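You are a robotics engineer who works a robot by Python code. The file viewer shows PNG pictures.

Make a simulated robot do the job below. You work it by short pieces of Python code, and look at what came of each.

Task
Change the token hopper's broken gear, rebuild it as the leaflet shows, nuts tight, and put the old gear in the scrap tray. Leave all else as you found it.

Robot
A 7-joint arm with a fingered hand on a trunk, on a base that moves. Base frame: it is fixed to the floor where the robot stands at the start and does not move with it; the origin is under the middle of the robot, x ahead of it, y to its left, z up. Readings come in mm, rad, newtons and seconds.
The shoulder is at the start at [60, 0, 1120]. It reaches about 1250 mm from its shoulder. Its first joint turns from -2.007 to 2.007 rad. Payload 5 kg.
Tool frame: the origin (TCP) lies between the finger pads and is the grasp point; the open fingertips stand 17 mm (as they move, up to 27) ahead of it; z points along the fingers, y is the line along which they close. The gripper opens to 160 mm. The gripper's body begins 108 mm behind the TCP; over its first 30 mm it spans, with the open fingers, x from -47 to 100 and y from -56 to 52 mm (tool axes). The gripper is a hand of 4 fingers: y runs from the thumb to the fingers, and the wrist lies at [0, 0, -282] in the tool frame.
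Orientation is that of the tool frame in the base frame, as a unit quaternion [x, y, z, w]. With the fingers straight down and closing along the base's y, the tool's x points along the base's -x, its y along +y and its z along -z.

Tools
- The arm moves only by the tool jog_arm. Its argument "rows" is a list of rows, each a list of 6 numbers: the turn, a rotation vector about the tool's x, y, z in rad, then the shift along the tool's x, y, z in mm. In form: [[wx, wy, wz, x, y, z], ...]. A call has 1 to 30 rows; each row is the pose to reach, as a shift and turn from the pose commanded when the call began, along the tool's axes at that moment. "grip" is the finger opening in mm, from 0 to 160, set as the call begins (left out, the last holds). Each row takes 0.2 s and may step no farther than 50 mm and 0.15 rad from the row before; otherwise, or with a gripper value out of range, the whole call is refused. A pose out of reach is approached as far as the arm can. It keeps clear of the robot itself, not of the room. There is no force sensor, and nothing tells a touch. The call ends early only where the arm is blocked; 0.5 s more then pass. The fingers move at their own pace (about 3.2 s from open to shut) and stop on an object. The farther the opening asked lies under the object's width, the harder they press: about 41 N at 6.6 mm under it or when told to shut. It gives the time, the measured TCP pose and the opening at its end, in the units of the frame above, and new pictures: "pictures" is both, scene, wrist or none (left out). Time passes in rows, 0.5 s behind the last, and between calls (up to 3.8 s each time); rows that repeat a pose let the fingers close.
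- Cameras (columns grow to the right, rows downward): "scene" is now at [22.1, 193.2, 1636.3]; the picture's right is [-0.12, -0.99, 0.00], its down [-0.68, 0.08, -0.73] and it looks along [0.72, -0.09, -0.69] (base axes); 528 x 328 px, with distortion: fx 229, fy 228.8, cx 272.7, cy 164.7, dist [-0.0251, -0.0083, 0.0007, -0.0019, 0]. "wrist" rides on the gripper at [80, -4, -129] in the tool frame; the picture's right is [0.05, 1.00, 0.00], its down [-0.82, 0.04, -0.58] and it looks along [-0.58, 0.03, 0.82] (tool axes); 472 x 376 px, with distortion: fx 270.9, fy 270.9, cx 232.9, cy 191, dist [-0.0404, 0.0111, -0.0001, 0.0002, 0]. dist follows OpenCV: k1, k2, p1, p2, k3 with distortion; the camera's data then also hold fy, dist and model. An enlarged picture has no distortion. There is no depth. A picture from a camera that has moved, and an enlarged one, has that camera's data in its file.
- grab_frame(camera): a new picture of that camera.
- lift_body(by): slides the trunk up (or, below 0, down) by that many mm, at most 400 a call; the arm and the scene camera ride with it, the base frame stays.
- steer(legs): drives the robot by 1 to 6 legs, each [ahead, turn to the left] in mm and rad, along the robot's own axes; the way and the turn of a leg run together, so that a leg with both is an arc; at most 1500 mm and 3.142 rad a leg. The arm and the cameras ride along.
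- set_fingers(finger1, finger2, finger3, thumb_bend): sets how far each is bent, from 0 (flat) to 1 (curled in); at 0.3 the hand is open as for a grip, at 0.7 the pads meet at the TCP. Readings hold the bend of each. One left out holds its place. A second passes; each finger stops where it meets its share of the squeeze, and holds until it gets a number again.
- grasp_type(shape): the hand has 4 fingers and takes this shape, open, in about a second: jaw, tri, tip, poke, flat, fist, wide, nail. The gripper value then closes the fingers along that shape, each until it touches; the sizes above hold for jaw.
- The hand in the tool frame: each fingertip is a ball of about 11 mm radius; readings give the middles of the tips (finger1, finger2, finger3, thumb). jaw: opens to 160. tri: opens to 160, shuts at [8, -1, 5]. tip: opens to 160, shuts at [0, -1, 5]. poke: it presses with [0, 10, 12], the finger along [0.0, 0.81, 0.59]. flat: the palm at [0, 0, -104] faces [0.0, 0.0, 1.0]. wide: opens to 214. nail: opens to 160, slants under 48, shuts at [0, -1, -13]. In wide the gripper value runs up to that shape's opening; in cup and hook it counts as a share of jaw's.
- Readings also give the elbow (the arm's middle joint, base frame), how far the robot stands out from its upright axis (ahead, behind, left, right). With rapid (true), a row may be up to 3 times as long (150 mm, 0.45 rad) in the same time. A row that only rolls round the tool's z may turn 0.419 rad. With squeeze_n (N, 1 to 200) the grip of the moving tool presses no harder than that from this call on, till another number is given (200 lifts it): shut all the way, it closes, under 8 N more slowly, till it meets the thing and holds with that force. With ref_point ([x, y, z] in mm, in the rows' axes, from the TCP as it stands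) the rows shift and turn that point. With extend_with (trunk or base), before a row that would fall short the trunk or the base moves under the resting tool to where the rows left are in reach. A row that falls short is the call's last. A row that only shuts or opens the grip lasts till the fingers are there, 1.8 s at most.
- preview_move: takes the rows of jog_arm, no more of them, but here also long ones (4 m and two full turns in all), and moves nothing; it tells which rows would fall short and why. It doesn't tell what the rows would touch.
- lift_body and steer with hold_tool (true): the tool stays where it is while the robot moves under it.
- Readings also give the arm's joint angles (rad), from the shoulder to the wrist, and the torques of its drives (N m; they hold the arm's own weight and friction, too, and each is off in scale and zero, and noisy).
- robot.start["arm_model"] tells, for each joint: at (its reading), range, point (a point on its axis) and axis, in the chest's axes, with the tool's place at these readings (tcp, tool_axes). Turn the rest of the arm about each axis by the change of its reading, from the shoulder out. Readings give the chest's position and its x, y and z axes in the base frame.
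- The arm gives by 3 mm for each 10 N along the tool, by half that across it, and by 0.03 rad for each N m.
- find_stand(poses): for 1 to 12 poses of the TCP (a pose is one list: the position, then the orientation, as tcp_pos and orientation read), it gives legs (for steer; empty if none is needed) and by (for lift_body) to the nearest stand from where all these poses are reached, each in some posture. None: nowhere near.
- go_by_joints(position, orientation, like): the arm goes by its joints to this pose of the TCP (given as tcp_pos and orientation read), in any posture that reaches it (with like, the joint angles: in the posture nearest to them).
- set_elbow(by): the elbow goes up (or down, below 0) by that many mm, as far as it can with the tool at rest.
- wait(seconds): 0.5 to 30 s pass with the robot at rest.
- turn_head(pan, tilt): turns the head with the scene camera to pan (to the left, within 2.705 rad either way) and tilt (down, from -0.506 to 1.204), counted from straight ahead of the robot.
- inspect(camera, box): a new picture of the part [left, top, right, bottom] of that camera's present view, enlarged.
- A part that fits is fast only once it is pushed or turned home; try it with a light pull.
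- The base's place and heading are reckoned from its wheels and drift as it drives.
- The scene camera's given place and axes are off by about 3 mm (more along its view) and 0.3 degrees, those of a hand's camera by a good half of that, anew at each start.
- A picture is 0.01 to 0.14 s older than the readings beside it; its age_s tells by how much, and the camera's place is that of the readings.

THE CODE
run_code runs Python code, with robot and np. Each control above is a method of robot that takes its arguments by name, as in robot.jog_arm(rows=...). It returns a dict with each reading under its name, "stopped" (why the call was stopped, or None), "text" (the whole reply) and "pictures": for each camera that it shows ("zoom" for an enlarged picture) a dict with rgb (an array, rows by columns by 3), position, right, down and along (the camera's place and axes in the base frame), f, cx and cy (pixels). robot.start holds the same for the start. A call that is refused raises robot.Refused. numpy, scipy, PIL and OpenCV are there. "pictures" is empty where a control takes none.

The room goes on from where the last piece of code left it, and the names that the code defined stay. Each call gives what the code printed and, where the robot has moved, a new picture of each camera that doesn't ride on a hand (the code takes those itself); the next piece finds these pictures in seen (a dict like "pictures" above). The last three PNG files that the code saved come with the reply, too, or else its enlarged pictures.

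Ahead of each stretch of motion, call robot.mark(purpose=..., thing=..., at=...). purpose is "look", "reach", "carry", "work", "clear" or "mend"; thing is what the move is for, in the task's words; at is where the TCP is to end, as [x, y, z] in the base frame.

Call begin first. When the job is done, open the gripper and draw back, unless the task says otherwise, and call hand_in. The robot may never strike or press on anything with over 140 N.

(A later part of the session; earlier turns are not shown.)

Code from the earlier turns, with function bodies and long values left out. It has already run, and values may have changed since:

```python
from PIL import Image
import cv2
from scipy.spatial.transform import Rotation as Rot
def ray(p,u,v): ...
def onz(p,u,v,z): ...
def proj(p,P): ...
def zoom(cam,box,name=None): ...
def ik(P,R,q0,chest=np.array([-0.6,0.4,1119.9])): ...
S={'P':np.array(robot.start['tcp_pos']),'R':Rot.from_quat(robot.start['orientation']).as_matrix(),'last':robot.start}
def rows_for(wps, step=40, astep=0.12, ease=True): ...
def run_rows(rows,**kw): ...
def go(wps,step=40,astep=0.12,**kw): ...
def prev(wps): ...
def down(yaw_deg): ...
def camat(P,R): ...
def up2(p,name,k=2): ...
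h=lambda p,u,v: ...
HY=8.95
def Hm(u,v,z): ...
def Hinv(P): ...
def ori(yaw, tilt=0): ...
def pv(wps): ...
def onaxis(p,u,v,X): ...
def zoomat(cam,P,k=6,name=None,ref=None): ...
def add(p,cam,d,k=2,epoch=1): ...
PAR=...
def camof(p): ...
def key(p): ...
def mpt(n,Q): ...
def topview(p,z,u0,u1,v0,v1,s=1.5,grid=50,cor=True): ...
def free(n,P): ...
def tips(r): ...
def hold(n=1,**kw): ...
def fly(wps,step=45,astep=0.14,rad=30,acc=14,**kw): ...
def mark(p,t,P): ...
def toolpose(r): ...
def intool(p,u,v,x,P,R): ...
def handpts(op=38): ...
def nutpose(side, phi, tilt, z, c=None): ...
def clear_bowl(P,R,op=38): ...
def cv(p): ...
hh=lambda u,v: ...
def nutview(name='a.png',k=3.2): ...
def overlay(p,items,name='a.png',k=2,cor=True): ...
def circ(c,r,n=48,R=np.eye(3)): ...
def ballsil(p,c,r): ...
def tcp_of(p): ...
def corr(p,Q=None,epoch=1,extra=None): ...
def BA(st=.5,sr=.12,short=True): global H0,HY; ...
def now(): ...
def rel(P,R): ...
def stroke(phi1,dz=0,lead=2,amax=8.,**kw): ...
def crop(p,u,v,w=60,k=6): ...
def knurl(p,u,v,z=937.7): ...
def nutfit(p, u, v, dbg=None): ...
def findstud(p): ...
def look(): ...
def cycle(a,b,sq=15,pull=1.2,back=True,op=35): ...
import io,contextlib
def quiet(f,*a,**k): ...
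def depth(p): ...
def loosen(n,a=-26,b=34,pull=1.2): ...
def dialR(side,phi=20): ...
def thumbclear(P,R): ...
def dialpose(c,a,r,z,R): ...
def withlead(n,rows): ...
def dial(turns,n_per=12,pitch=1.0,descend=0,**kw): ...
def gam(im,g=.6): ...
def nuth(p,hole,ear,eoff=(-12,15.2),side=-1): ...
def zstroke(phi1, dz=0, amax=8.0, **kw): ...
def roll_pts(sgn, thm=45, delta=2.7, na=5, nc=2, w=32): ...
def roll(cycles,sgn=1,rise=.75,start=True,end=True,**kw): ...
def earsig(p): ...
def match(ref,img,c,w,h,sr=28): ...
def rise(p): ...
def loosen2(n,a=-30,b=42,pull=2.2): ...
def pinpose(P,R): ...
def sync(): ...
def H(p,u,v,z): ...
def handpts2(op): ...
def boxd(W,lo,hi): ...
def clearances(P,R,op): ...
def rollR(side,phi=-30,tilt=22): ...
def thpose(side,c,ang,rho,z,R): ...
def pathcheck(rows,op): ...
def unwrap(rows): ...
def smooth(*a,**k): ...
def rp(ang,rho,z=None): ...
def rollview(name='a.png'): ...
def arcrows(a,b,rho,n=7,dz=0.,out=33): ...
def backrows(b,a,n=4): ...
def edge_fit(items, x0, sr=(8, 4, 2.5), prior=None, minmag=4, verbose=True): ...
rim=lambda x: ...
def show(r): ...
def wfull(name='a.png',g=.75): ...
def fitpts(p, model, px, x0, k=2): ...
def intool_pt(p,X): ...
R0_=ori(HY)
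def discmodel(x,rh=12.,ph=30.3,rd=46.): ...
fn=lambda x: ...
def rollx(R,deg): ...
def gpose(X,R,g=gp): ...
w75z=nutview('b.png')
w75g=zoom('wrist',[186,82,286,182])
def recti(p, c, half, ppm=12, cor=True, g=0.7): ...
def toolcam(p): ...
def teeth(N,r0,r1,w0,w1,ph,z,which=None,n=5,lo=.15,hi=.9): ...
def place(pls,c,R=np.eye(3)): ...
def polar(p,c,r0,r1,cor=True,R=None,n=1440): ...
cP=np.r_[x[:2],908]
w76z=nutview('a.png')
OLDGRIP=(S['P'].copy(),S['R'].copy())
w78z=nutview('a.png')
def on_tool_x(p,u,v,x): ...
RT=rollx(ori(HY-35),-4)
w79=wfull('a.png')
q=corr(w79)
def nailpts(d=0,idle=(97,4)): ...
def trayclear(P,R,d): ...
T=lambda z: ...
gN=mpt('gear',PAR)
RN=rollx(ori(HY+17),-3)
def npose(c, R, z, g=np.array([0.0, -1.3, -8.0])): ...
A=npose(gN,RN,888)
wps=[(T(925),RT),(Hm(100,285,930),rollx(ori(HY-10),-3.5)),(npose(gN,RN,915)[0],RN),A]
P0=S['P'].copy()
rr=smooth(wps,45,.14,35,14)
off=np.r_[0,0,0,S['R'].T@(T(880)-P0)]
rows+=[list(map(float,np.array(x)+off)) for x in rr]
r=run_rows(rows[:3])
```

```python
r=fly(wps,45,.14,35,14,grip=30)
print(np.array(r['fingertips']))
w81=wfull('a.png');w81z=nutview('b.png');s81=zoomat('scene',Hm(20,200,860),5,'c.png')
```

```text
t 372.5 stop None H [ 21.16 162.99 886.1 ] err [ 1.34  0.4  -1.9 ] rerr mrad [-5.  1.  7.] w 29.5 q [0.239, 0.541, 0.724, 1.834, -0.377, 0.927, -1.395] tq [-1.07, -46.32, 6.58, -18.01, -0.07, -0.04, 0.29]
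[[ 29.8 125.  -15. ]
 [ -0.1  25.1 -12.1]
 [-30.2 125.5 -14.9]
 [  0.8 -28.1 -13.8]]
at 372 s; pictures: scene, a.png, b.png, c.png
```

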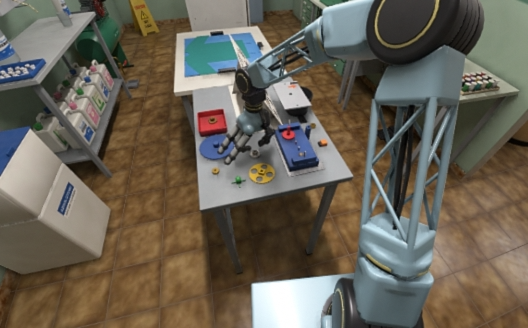

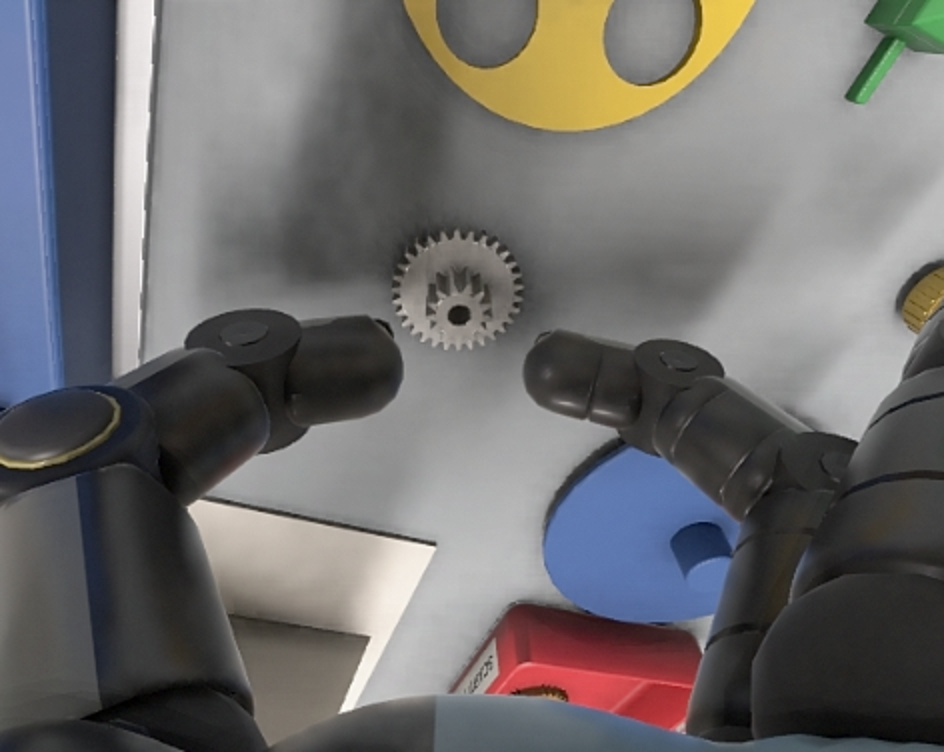

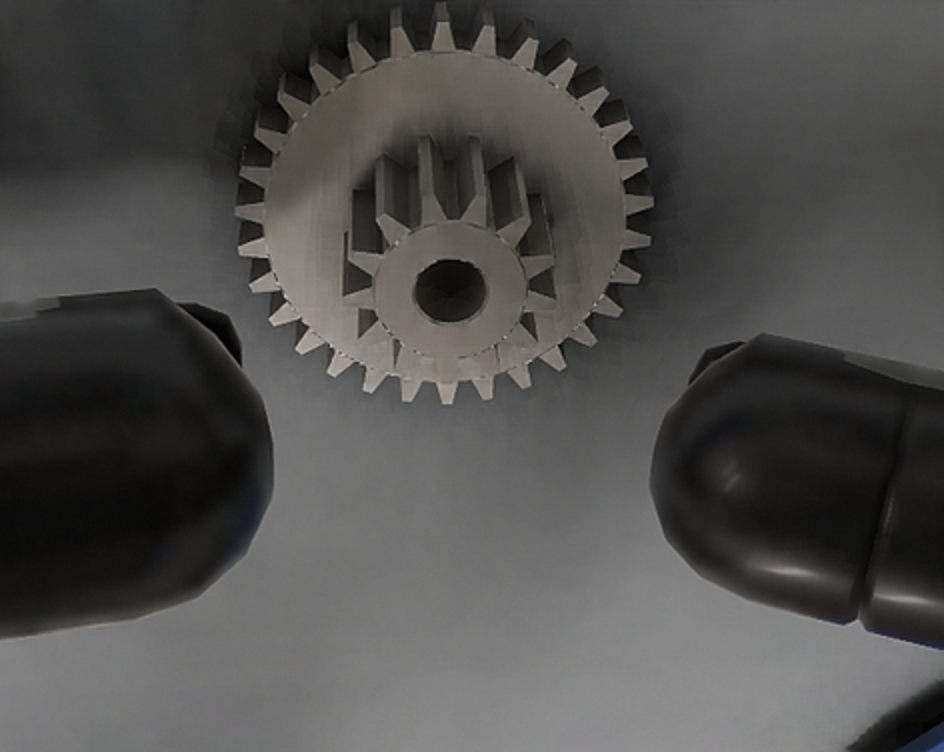

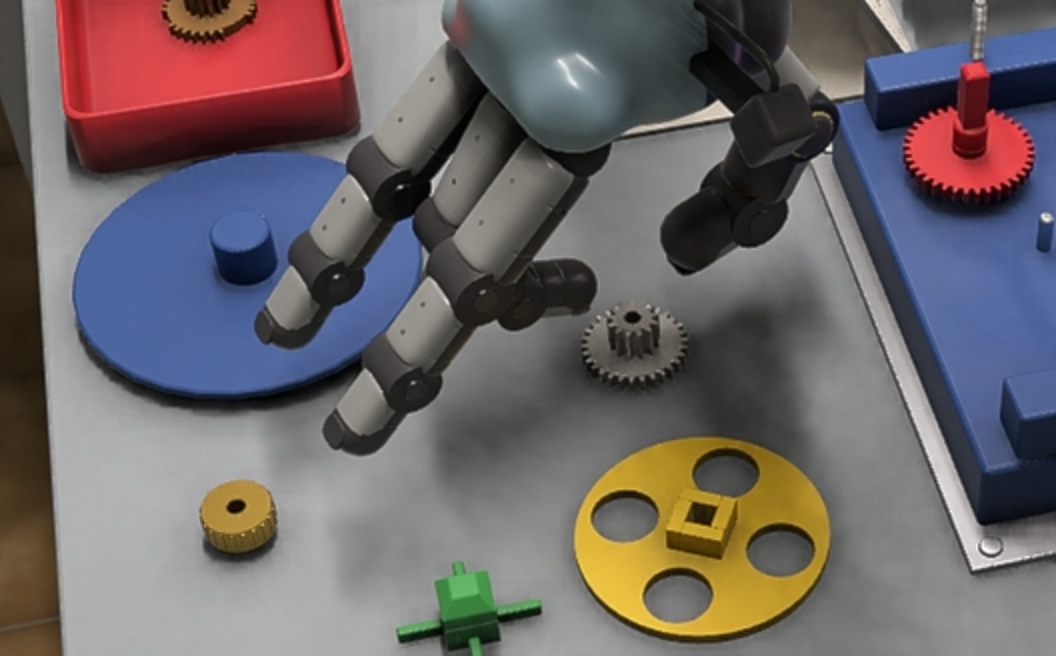

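```python
def gearmodel(ph,part=False):
    pl=[circ([0,0,0],7.38),circ([0,0,0],3.45,24),circ([0,0,-14.08],18.41,72)]
    pl+=teeth(13,7.38,10.1,1.2,.5,ph,0)+teeth(30,18.41,21.1,1.15,.45,ph,-14.08)
    return pl
RH=Rot.from_euler('z',HY,degrees=True).as_matrix()
q=corr(w81z);c0=onz(q,*hh(450,291),870);t0=onz(q,*hh(448,403),856);d=Hinv(t0)-Hinv(c0);ph0=np.degrees(np.arctan2(d[1],d[0]));print(Hinv(c0),ph0)
x=edge_fit([(q,lambda x:place(gearmodel(x[3]),x[:3],RH),None)],list(c0)+[ph0],sr=(3,2,1.5))
cN_=x[:3];phN=x[3];print(Hinv(cN_),phN,'tool',intool_pt(w81z,cN_),'tcp',Hinv(tcp_of(w81z)[0]),Hinv(S['P']))
overlay(w81z,[(p_,(255,0,0)) for p_ in place(gearmodel(phN),cN_,RH)],'a.png')
```

```text
[ 21.58 161.19 870.  ] 20.709960745080323
fit [514.28 203.49 872.34  20.33] n [484] med 0.25
[ 20.56 160.75 872.34] 20.33354919468942 tool [ 0.65 -1.3  15.39] tcp [ 21.06 161.48 887.77] [ 19.76 162.81 888.  ]
at 372 s; pictures: a.png
```

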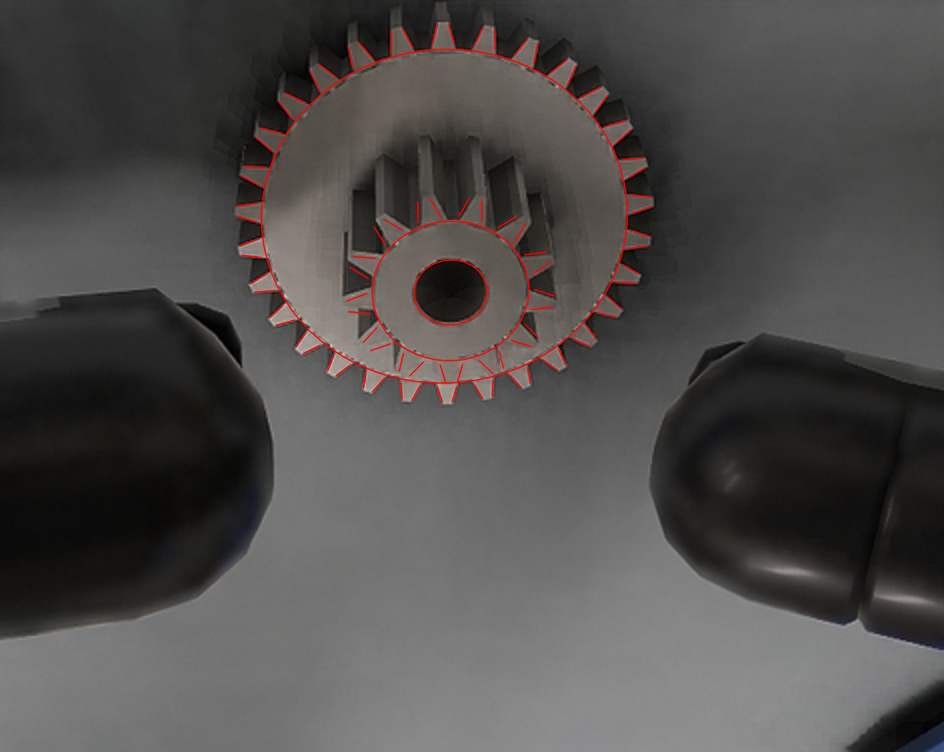

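```python
P=S['P']+RN@np.array([.55,.8,0]);P[2]=S['P'][2]
mark('reach','new gear',P-[0,0,29.6])
r=run_rows([rel(P-[0,0,z],RN) for z in (6,15,23,27.5,29.6)])
w82z=nutview('a.png')
def gearmodel(ph,ph2=None):
    pl=[circ([0,0,0],7.38),circ([0,0,0],3.45,24),circ([0,0,-14.08],18.41,72)]
    pl+=teeth(13,7.38,10.1,1.2,.5,ph if ph2 is None else ph2,0)+teeth(30,18.41,21.1,1.15,.45,ph,-14.08)
    return pl
def padmask(l,r,top=285):
    return lambda uv:((uv[:,0]*2>l)&(uv[:,0]*2<r))|(uv[:,1]*2<top)
q=corr(w82z);c0=onz(q,*hh(455,470),tcp_of(w82z)[0][2]+14)
print(np.array(r['fingertips']))
```

```text
t 373.9 stop None H [ 19.89 162.69 856.7 ] err [ 0.99 -0.57 -1.7 ] rerr mrad [-3.  1.  2.] w 29.5 q [0.218, 0.572, 0.7, 1.855, -0.407, 0.876, -1.37] tq [-1.22, -47.62, 7.48, -16.47, 0.05, -0.18, 0.27]
[[ 29.8 125.  -15. ]
 [ -0.1  25.1 -12.1]
 [-30.2 125.5 -14.9]
 [  0.8 -28.1 -13.8]]
at 374 s; pictures: scene, a.png
```

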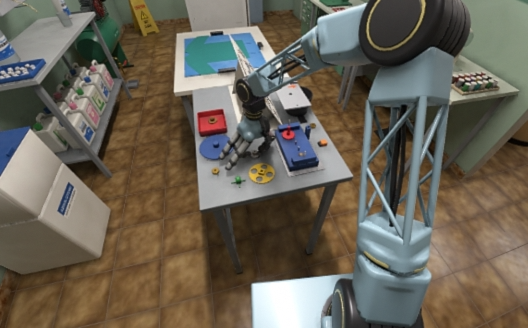

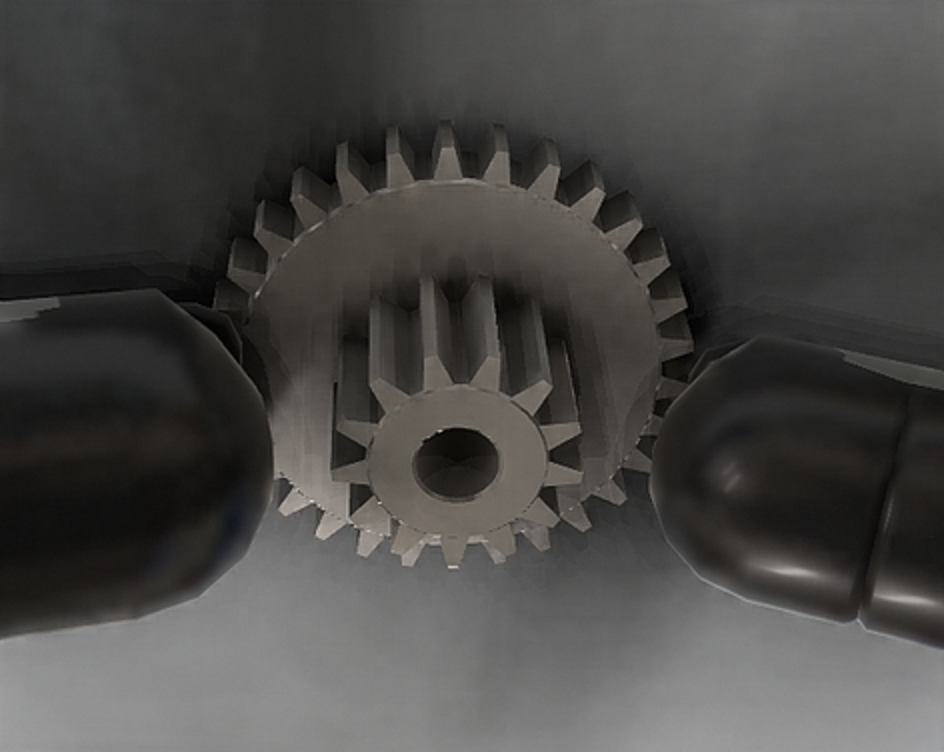

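```python
TR=np.diag([-1.,1,-1])  # upright body under a hand pointing down, body x = +u
def fitgear(p,px,ph,ph2,mask,tilt=(0,0),z0=-14,old=False,name=None,prior=None):
    q=toolcam(p);o,d=ray(q,*hh(*px));c=o+d*(z0-o[2])/d[2]
    def mod(x):
        R=Rot.from_rotvec(np.radians([x[3],x[4],0])).as_matrix()@TR
        pl=gearmodel(x[5],x[6]);pl=pl[:29]+pl[29+22:29+38] if old else pl
        return place(pl,x[:3],R)
    x=edge_fit([(q,mod,mask)],list(c)+list(tilt)+[ph,ph2],sr=(4,2.5,1.5,1.2),prior=prior or [9,9,9,9,9,9,9])
    if name:
        im=np.array(Image.fromarray(gam(p['rgb'],.7)).resize((944,752),Image.BICUBIC))
        for pl in mod(x): cv2.polylines(im,[np.round(((proj(q,pl)+.5)*2-.5)*8).astype(np.int32)],False,(255,0,0),1,cv2.LINE_AA,3)
        Image.fromarray(im).save(name)
    return x
xo=fitgear(w76z,(453,472),0,0,padmask(290,635),old=True,name='b.png')
xo2=fitgear(w78z,(447,485),-2,-2,padmask(385,510),old=True,z0=-15.5,name='c.png')
xn=fitgear(w82z,(457,463),3.3,.6,padmask(280,640),tilt=(3,0),name='a.png')
```

```text
fit [ -0.19  -0.83 -13.65   0.02   0.03  -0.15  -0.17] n [266] med 0.2
fit [ -0.91  -1.25 -14.31   0.42   0.99  -2.97  -2.84] n [171] med 0.2
fit [  0.91  -0.44 -13.84   2.65  -0.46   3.37   0.62] n [428] med 0.19
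at 374 s; pictures: b.png, c.png, a.png
```

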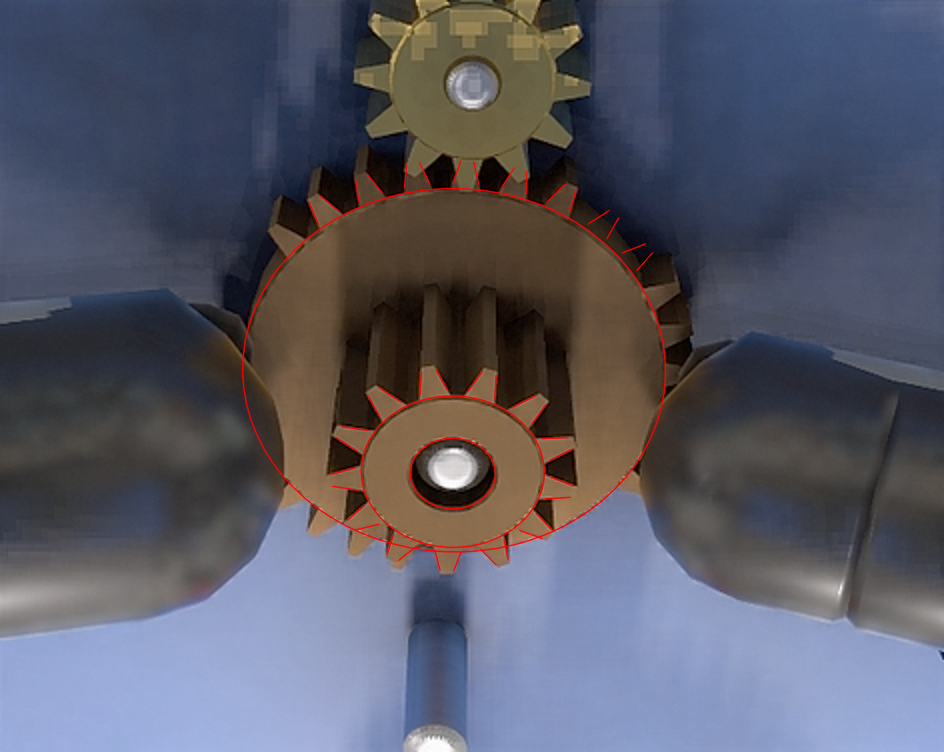

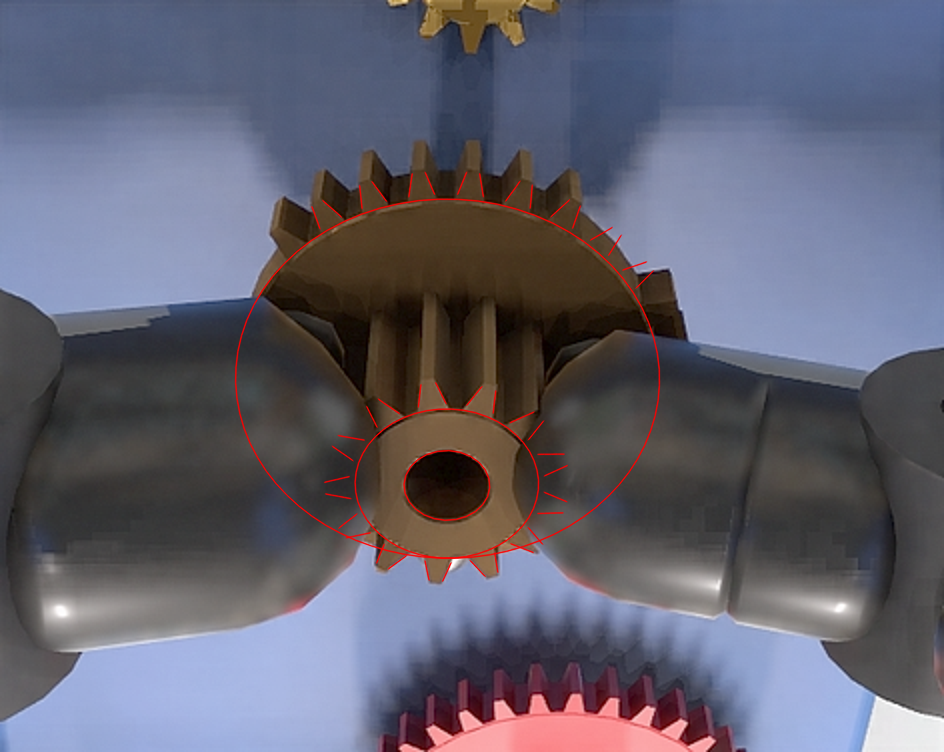

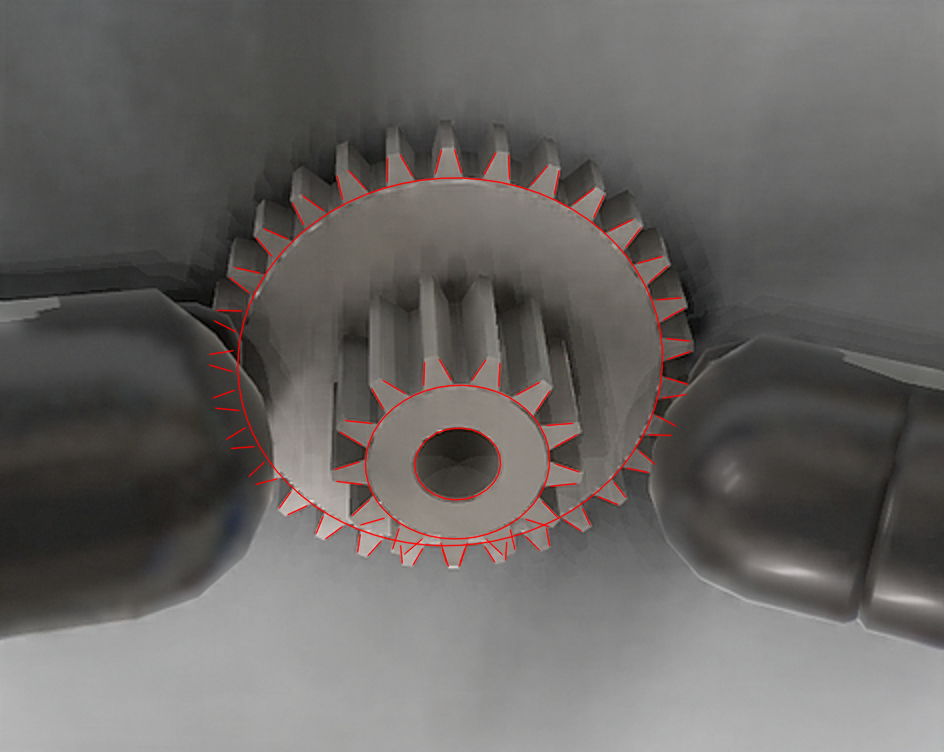

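```python
P=S['P']+RN@np.array([.8,.2,0])+[0,0,.9]
r=run_rows([rel(P,RN)]);r=hold(1,grip=5,squeeze_n=15)
print(np.array(r['fingertips']))
w83z=nutview('a.png')
```

```text
t 374.4 stop None H [ 16.55 161.53 859.4 ] err [-1.3  -2.09  0.09] rerr mrad [-3. -1.  2.] w 29.5 q [0.222, 0.569, 0.7, 1.859, -0.405, 0.876, -1.372] tq [-1.01, -47.59, 8.47, -15.79, -0.04, -0.18, 0.35]
t 376.1 stop None H [ 18.48 163.33 860.7 ] err [0.3  0.01 1.39] rerr mrad [-3. -1.  2.] w 11.0 q [0.222, 0.569, 0.702, 1.857, -0.403, 0.878, -1.372] tq [-1.56, -45.46, 6.42, -16.44, -0.03, 0.0, 0.32]
[[ 30.3 106.3  -0.1]
 [  0.1  14.5 -12.9]
 [-30.1 107.9  -1.7]
 [ -0.1 -19.6 -15.6]]
at 376 s; pictures: scene, a.png
```

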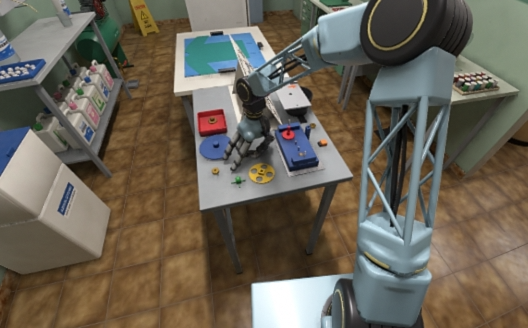

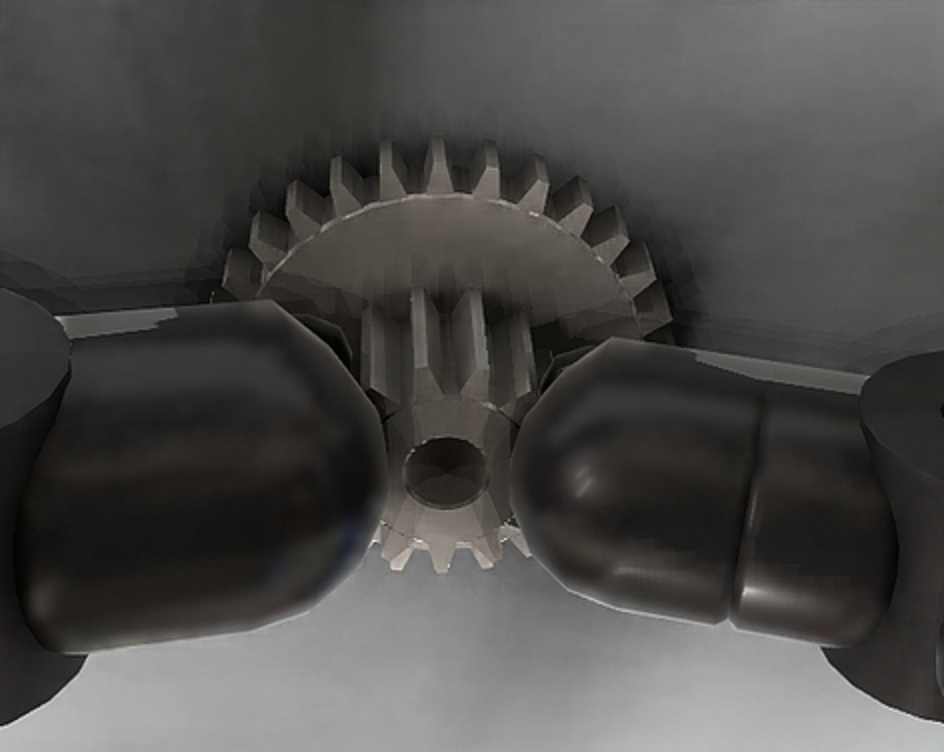

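```python
xn1=fitgear(w83z,(446,473),3,.5,padmask(392,505),tilt=(3,0),z0=-13,name='b.png')
P=S['P'].copy();mark('carry','new gear',P+[0,0,16])
r=run_rows([rel(P+[0,0,z],RN) for z in (3,9,16)])
print(np.array(r['fingertips']))
w84z=nutview('a.png')
xn2=fitgear(w84z,(446,473),xn1[5],xn1[6],padmask(392,505),tilt=xn1[3:5],z0=-13,name='c.png')
```

```text
fit [ -1.5   -1.27 -11.57   2.69  -0.39   2.74   0.08] n [229] med 0.21
t 377.4 stop None H [ 19.26 161.38 874.8 ] err [ 1.4  -1.79 -0.51] rerr mrad [-3. -1.  2.] w 9.1 q [0.23, 0.55, 0.714, 1.847, -0.387, 0.904, -1.384] tq [-2.17, -46.36, 7.12, -17.66, -0.07, -0.04, 0.42]
[[ 29.9 105.2   1.3]
 [  0.1  14.5 -12.9]
 [-29.9  94.9   5.3]
 [  0.1 -17.8 -13.9]]
fit [  0.59  -1.47 -15.89   0.7    0.88   4.94  -2.54] n [121] med 0.38
at 377 s; pictures: scene, b.png, a.png, c.png
```

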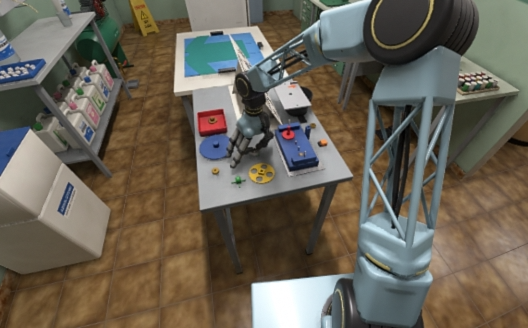

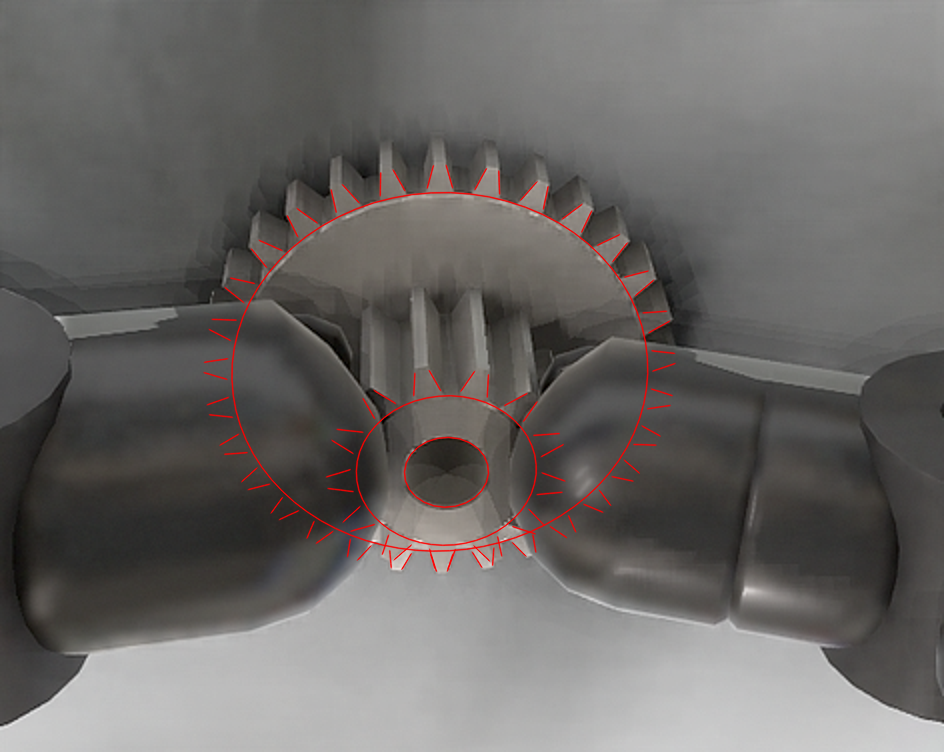

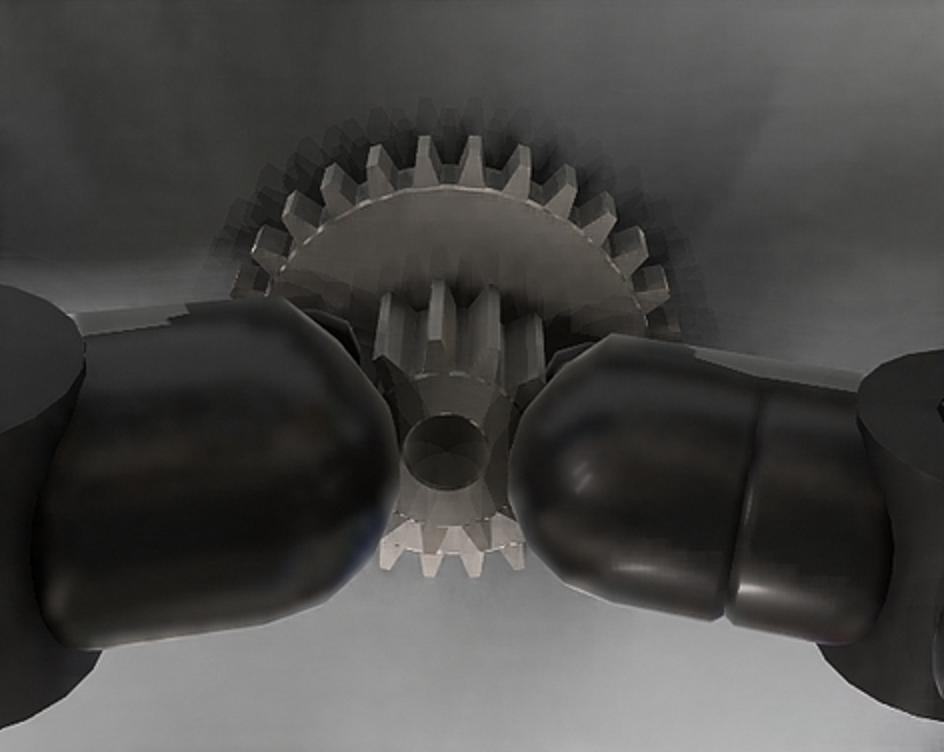

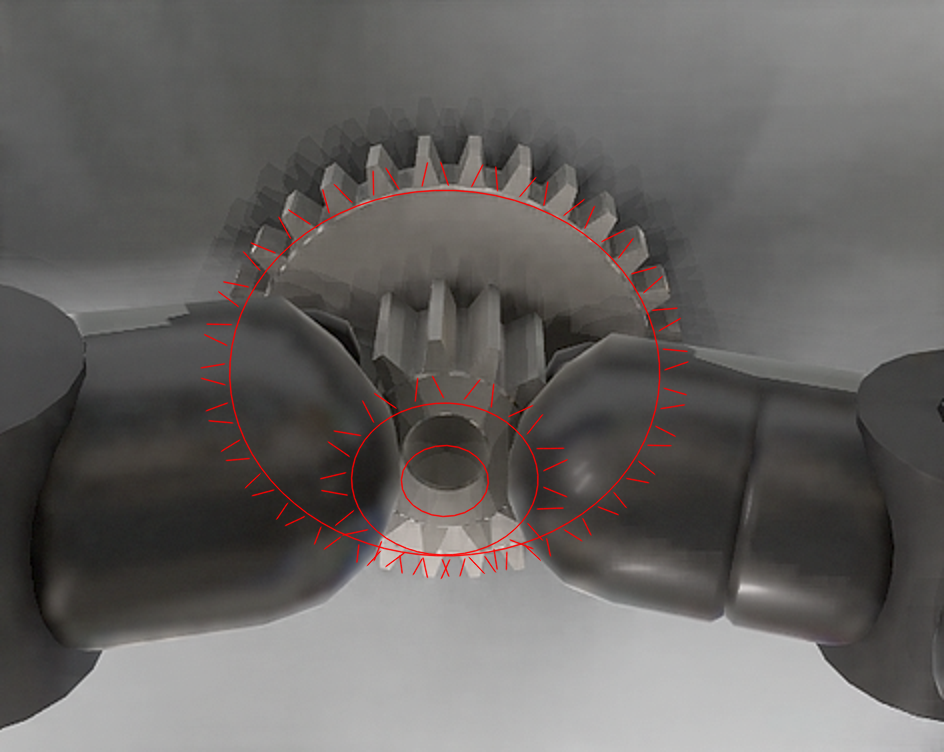

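```python
def fitgear_pts(p,top,bore_w,tips_px,tips_k,x0):
    pass
best=[]
for ph in (-3,-6):
  for ty in (0,4,8):
    b=io.StringIO()
    with contextlib.redirect_stdout(b): x=fitgear(w84z,(445,452),ph,ph-2.7,padmask(400,505),tilt=(-1,ty),z0=-9.5)
    print(ph,ty,b.getvalue().strip())
xn2=fitgear(w84z,(445,452),-6,-8.7,padmask(400,505),tilt=(-1,4),z0=-9.5,name='c.png')
s84=zoomat('scene',Hm(20,161,870),6,'b.png')
```

```text
-3 0 fit [-2.29 -1.32 -7.93 -1.04 -2.32 -2.68 -5.33] n [189] med 0.24
-3 4 fit [  1.44  -1.51 -13.29  -1.56   1.18  -2.22  -4.84] n [139] med 0.33
-3 8 fit [-0.41 -1.52 -9.51 -0.93  6.14 -3.   -5.91] n [132] med 0.34
-6 0 fit [  1.37  -1.37 -13.1   -0.24  -0.51  -6.43  -5.86] n [150] med 0.33
-6 4 fit [  1.67  -1.4  -13.85   0.72   2.99  -6.45  -5.57] n [149] med 0.31
-6 8 fit [  0.26  -0.93 -12.17   0.91   7.84  -6.07  -9.46] n [139] med 0.29
fit [  1.67  -1.4  -13.85   0.72   2.99  -6.45  -5.57] n [149] med 0.31
at 377 s; pictures: c.png, b.png
```

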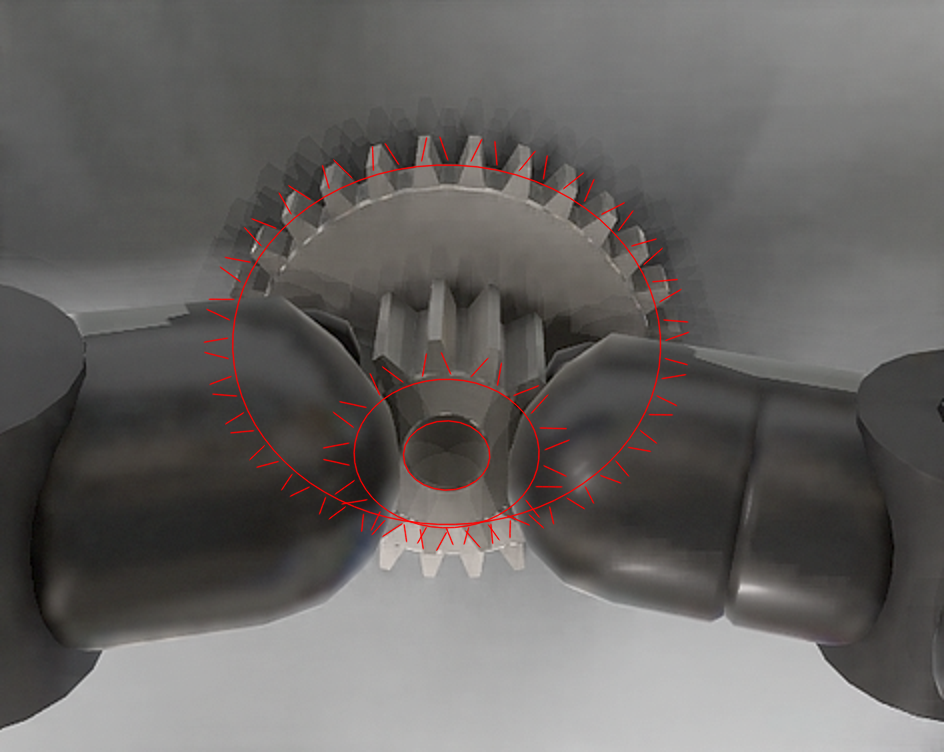

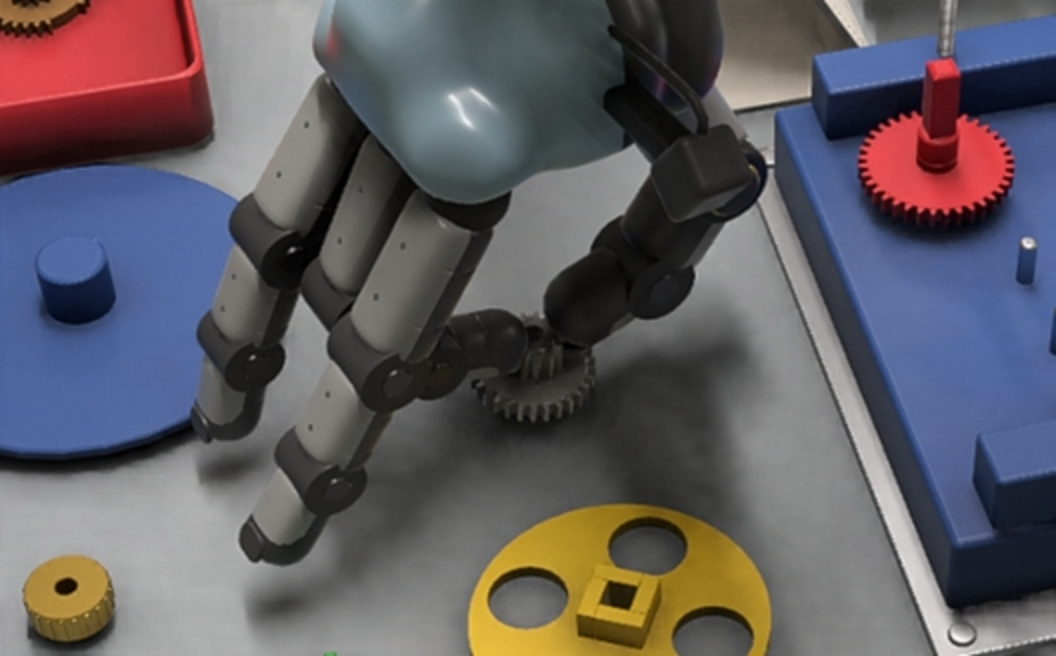

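```python
def fitgear2(p,x0,mask,name=None,sr=(2.5,1.5,1.2),g=.7):
    q=toolcam(p)
    def mod(x):
        R=Rot.from_rotvec(np.radians([x[3],x[4],0])).as_matrix()@TR
        pl=gearmodel(x[5],x[5]-2.77)
        # hidden parts: the wheel behind the pinion is left to the mask
        return place(pl,x[:3],R)
    x=edge_fit([(q,mod,mask)],x0,sr=sr,prior=[9]*6,minmag=3)
    if name:
        im=np.array(Image.fromarray(gam(p['rgb'],g)).resize((944,752),Image.BICUBIC))
        for pl in mod(x): cv2.polylines(im,[np.round(((proj(q,pl)+.5)*2-.5)*8).astype(np.int32)],False,(255,0,0),1,cv2.LINE_AA,3)
        Image.fromarray(im).save(name)
    return x
mk=lambda uv:((uv[:,0]*2>402)&(uv[:,0]*2<503))|(uv[:,1]*2<288)|((uv[:,1]*2>540)&(uv[:,0]*2>385)&(uv[:,0]*2<528))
xn2=fitgear2(w84z,[-2.29,-1.32,-7.93,-1.04,-2.32,-2.68],mk,'a.png')
for k in range(3): fitgear2(nutview(None),xn2+np.random.randn(6)*[.1,.05,.1,.3,.3,.2],mk)
```

```text
fit [-1.62 -1.3  -8.62 -1.07 -4.64 -2.64] n [223] med 0.23
fit [-1.4  -1.31 -8.7  -0.88 -5.9  -2.81] n [240] med 0.23
fit [-1.4  -1.31 -8.69 -0.87 -5.93 -2.81] n [238] med 0.2
fit [-1.41 -1.31 -8.67 -0.9  -5.95 -2.8 ] n [240] med 0.2
at 377 s; pictures: a.png
```

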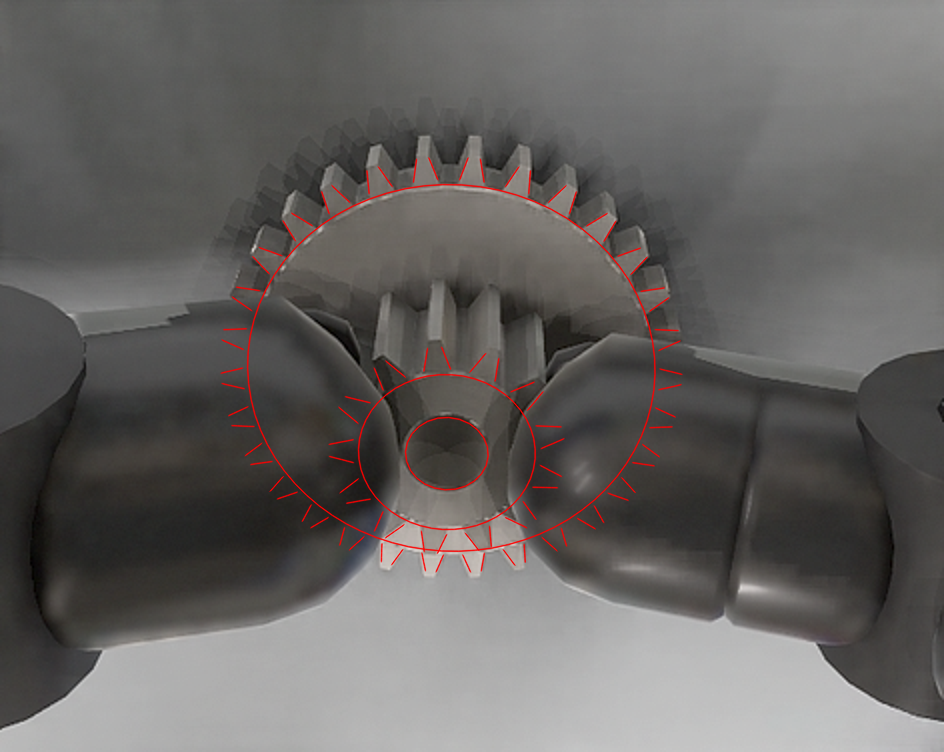

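```python
xn2=np.array([-1.4,-1.31,-8.69,-.88,-5.93,-2.8])
def Rz(d): return Rot.from_euler('z',d,degrees=True).as_matrix()
def inhand(x): return np.array(x[:3]),Rot.from_rotvec(np.radians([x[3],x[4],0])).as_matrix()@TR@Rz(x[5])
def objpose(x,X,yaw):
    c,Rg=inhand(x);R=Rz(HY+yaw)@Rg.T;return np.array(X)-R@c,R
PG=OLDGRIP[0]+R0_@xo[:3];print(Hinv(PG))
A=objpose(xn2,PG+[0,0,26],6);print(Hinv(A[0]),A[1]@[0,0,1])
mark('carry','new gear',objpose(xn2,PG,6)[0])
wps=[(S['P']+[0,0,45],RN),(Hm(-25,70,940),A[1]),(A[0]+[0,0,10],A[1]),A]
r=fly(wps,32,.1,22,9)
print(np.array(r['fingertips']))
w85z=nutview('a.png');w85=wfull(None);w85b=zoom('wrist',[176,55,296,150]);up2(w85b,'c.png')
xn3=fitgear2(w85z,xn2,mk,'a.png')
s85=zoomat('scene',Hm(-30,0,905),6,'b.png')
```

```text
[-34.41   1.37 907.85]
[-36.85   2.19 925.33] [-0.09 -0.05 -0.99]
t 379.8 stop None H [-36.91   0.83 927.2 ] err [ 0.17 -1.35  1.87] rerr mrad [ 1. -6.  1.] w 9.0 q [0.45, 0.4, 0.663, 1.906, -0.319, 1.037, -1.527] tq [-1.62, -40.93, 5.68, -18.01, -0.26, -0.04, 0.29]
[[ 30.4 105.5  -0.4]
 [  0.1  14.5 -12.9]
 [-29.9  94.9   5.3]
 [  0.1 -17.8 -13.9]]
fit [-1.37 -1.4  -8.77 -1.27 -6.21 -2.84] n [244] med 0.2
at 380 s; pictures: scene, c.png, a.png, b.png
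```

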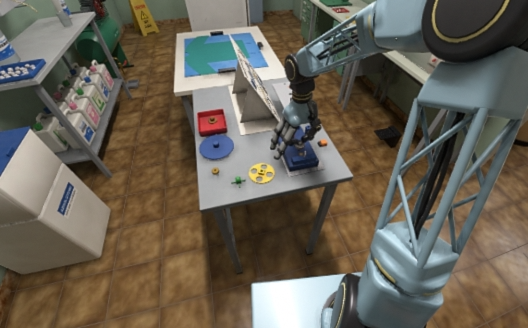

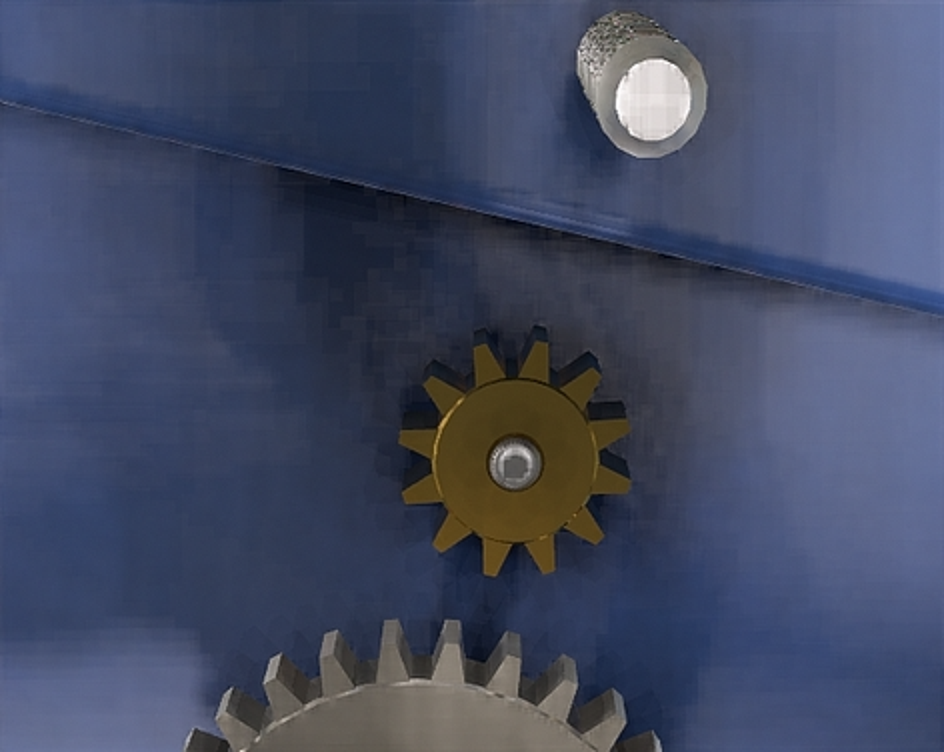

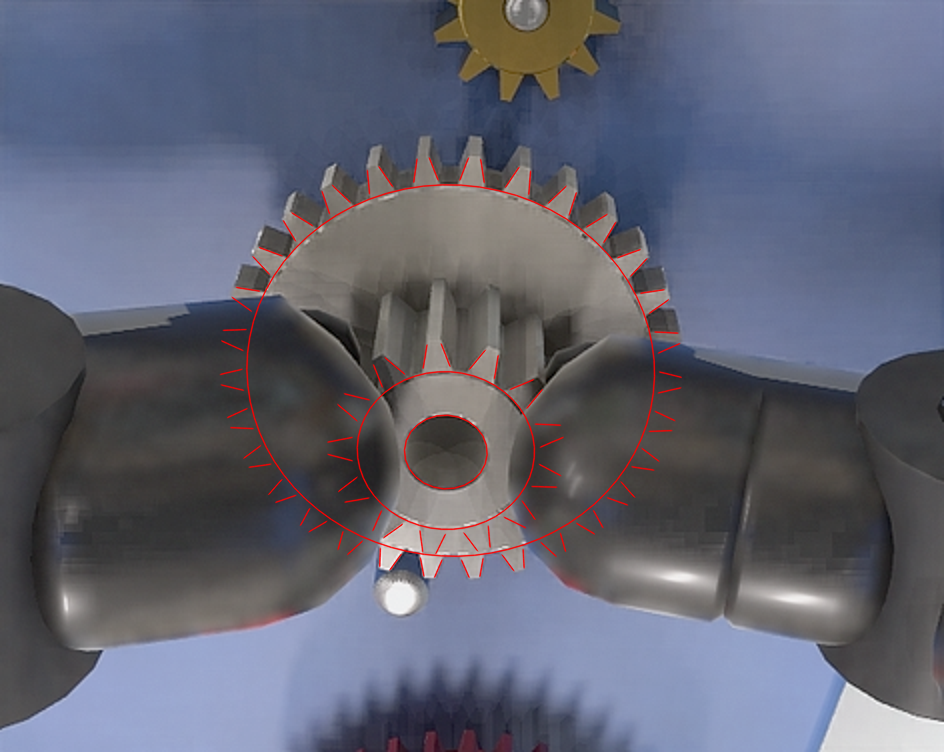

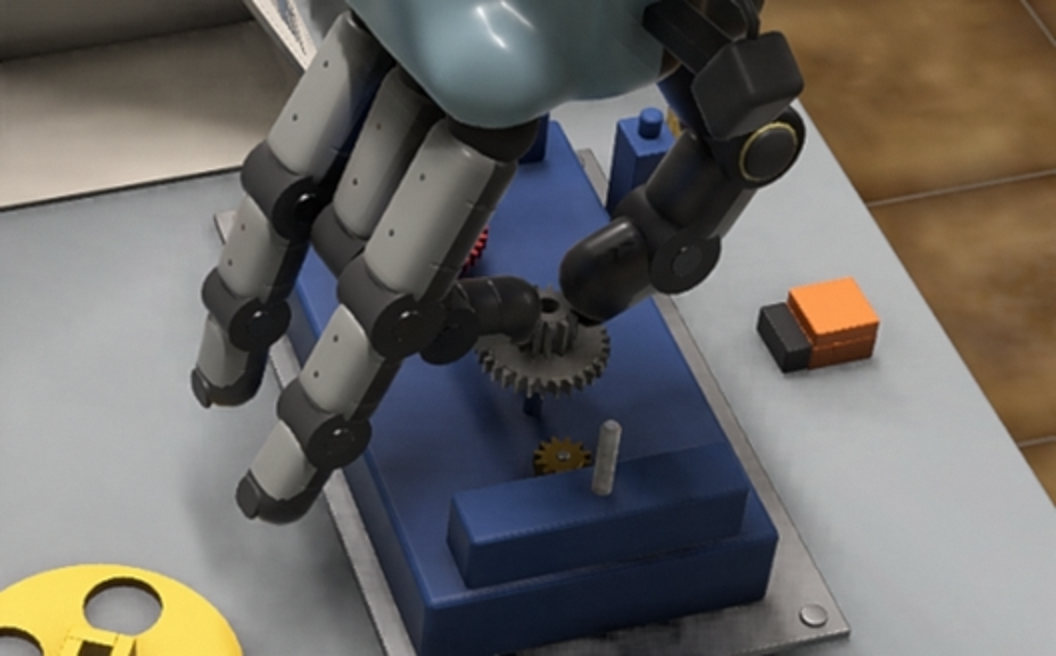

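```python
def cfit(p,px,z,r,sr=(4,2,1.2),mask=None,k2=True):
    q=corr(p);c=onz(q,*hh(*px),z)
    x=edge_fit([(q,lambda x:[circ([x[0],x[1],z],x[2],40)],mask)],[c[0],c[1],r],sr=sr,verbose=False)
    return np.r_[x[:2],z],x[2]
def blob(p,px,rad=32,thr=.75):
    im=p['rgb'].astype(float).min(2);u,v=hh(*px);Y,X=np.mgrid[:im.shape[0],:im.shape[1]];m=np.hypot(X-u,Y-v)<rad/2
    t=im[m].max()*thr;w_=np.clip((im-t)/15+.5,0,1)*m;return (X*w_).sum()/w_.sum(),(Y*w_).sum()/w_.sum()
B75=cfit(w75g,(466,168),895,6.45);T75=cfit(w75z,(450,554),905.3,2.9);print(Hinv(B75[0]),B75[1],Hinv(T75[0]),T75[1])
B85=cfit(w85b,(515,460),895,6.45);T85=cfit(w85z,(400,593),905.3,2.9);print(Hinv(B85[0]),B85[1],Hinv(T85[0]),T85[1])
print('blobs',Hinv(onz(corr(w75z),*blob(w75z,(450,558)),906.5)),Hinv(onz(corr(w85z),*blob(w85z,(398,597)),906.5)),'post1',Hinv(onz(corr(w75z),*blob(w75z,(467,287)),906.5)))
print('old gear axis',Hinv(cP))
Pt,Rt=tcp_of(w85z);c,Rg=inhand(xn3);top=Pt+Rt@c;bot=Pt+Rt@(c+Rg@[0,0,-20]);print('gear top',Hinv(top),'bottom',Hinv(bot),'tcp',Hinv(Pt))
overlay(w85z,[(circ(T85[0],T85[1]),(255,0,0))],'a.png');overlay(w75z,[(circ(T75[0],T75[1]),(255,0,0))],'b.png')
```

```text
[-63.29  -0.42 895.  ] 6.451456641162533 [ -2.52  -0.5  905.3 ] 2.823638056324318
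[-62.09  -0.37 895.  ] 6.479440117105376 [ -0.75  -0.45 905.3 ] 2.830263978557363
blobs [ -2.67  -0.48 906.5 ] [ -0.87  -0.68 906.5 ] post1 [-34.19  -0.44 906.5 ]
old gear axis [-35.4   -0.44 908.  ]
gear top [-34.36  -1.58 935.61] bottom [-34.17  -1.49 915.61] tcp [-36.74  -0.69 926.99]
at 380 s; pictures: a.png, b.png
```

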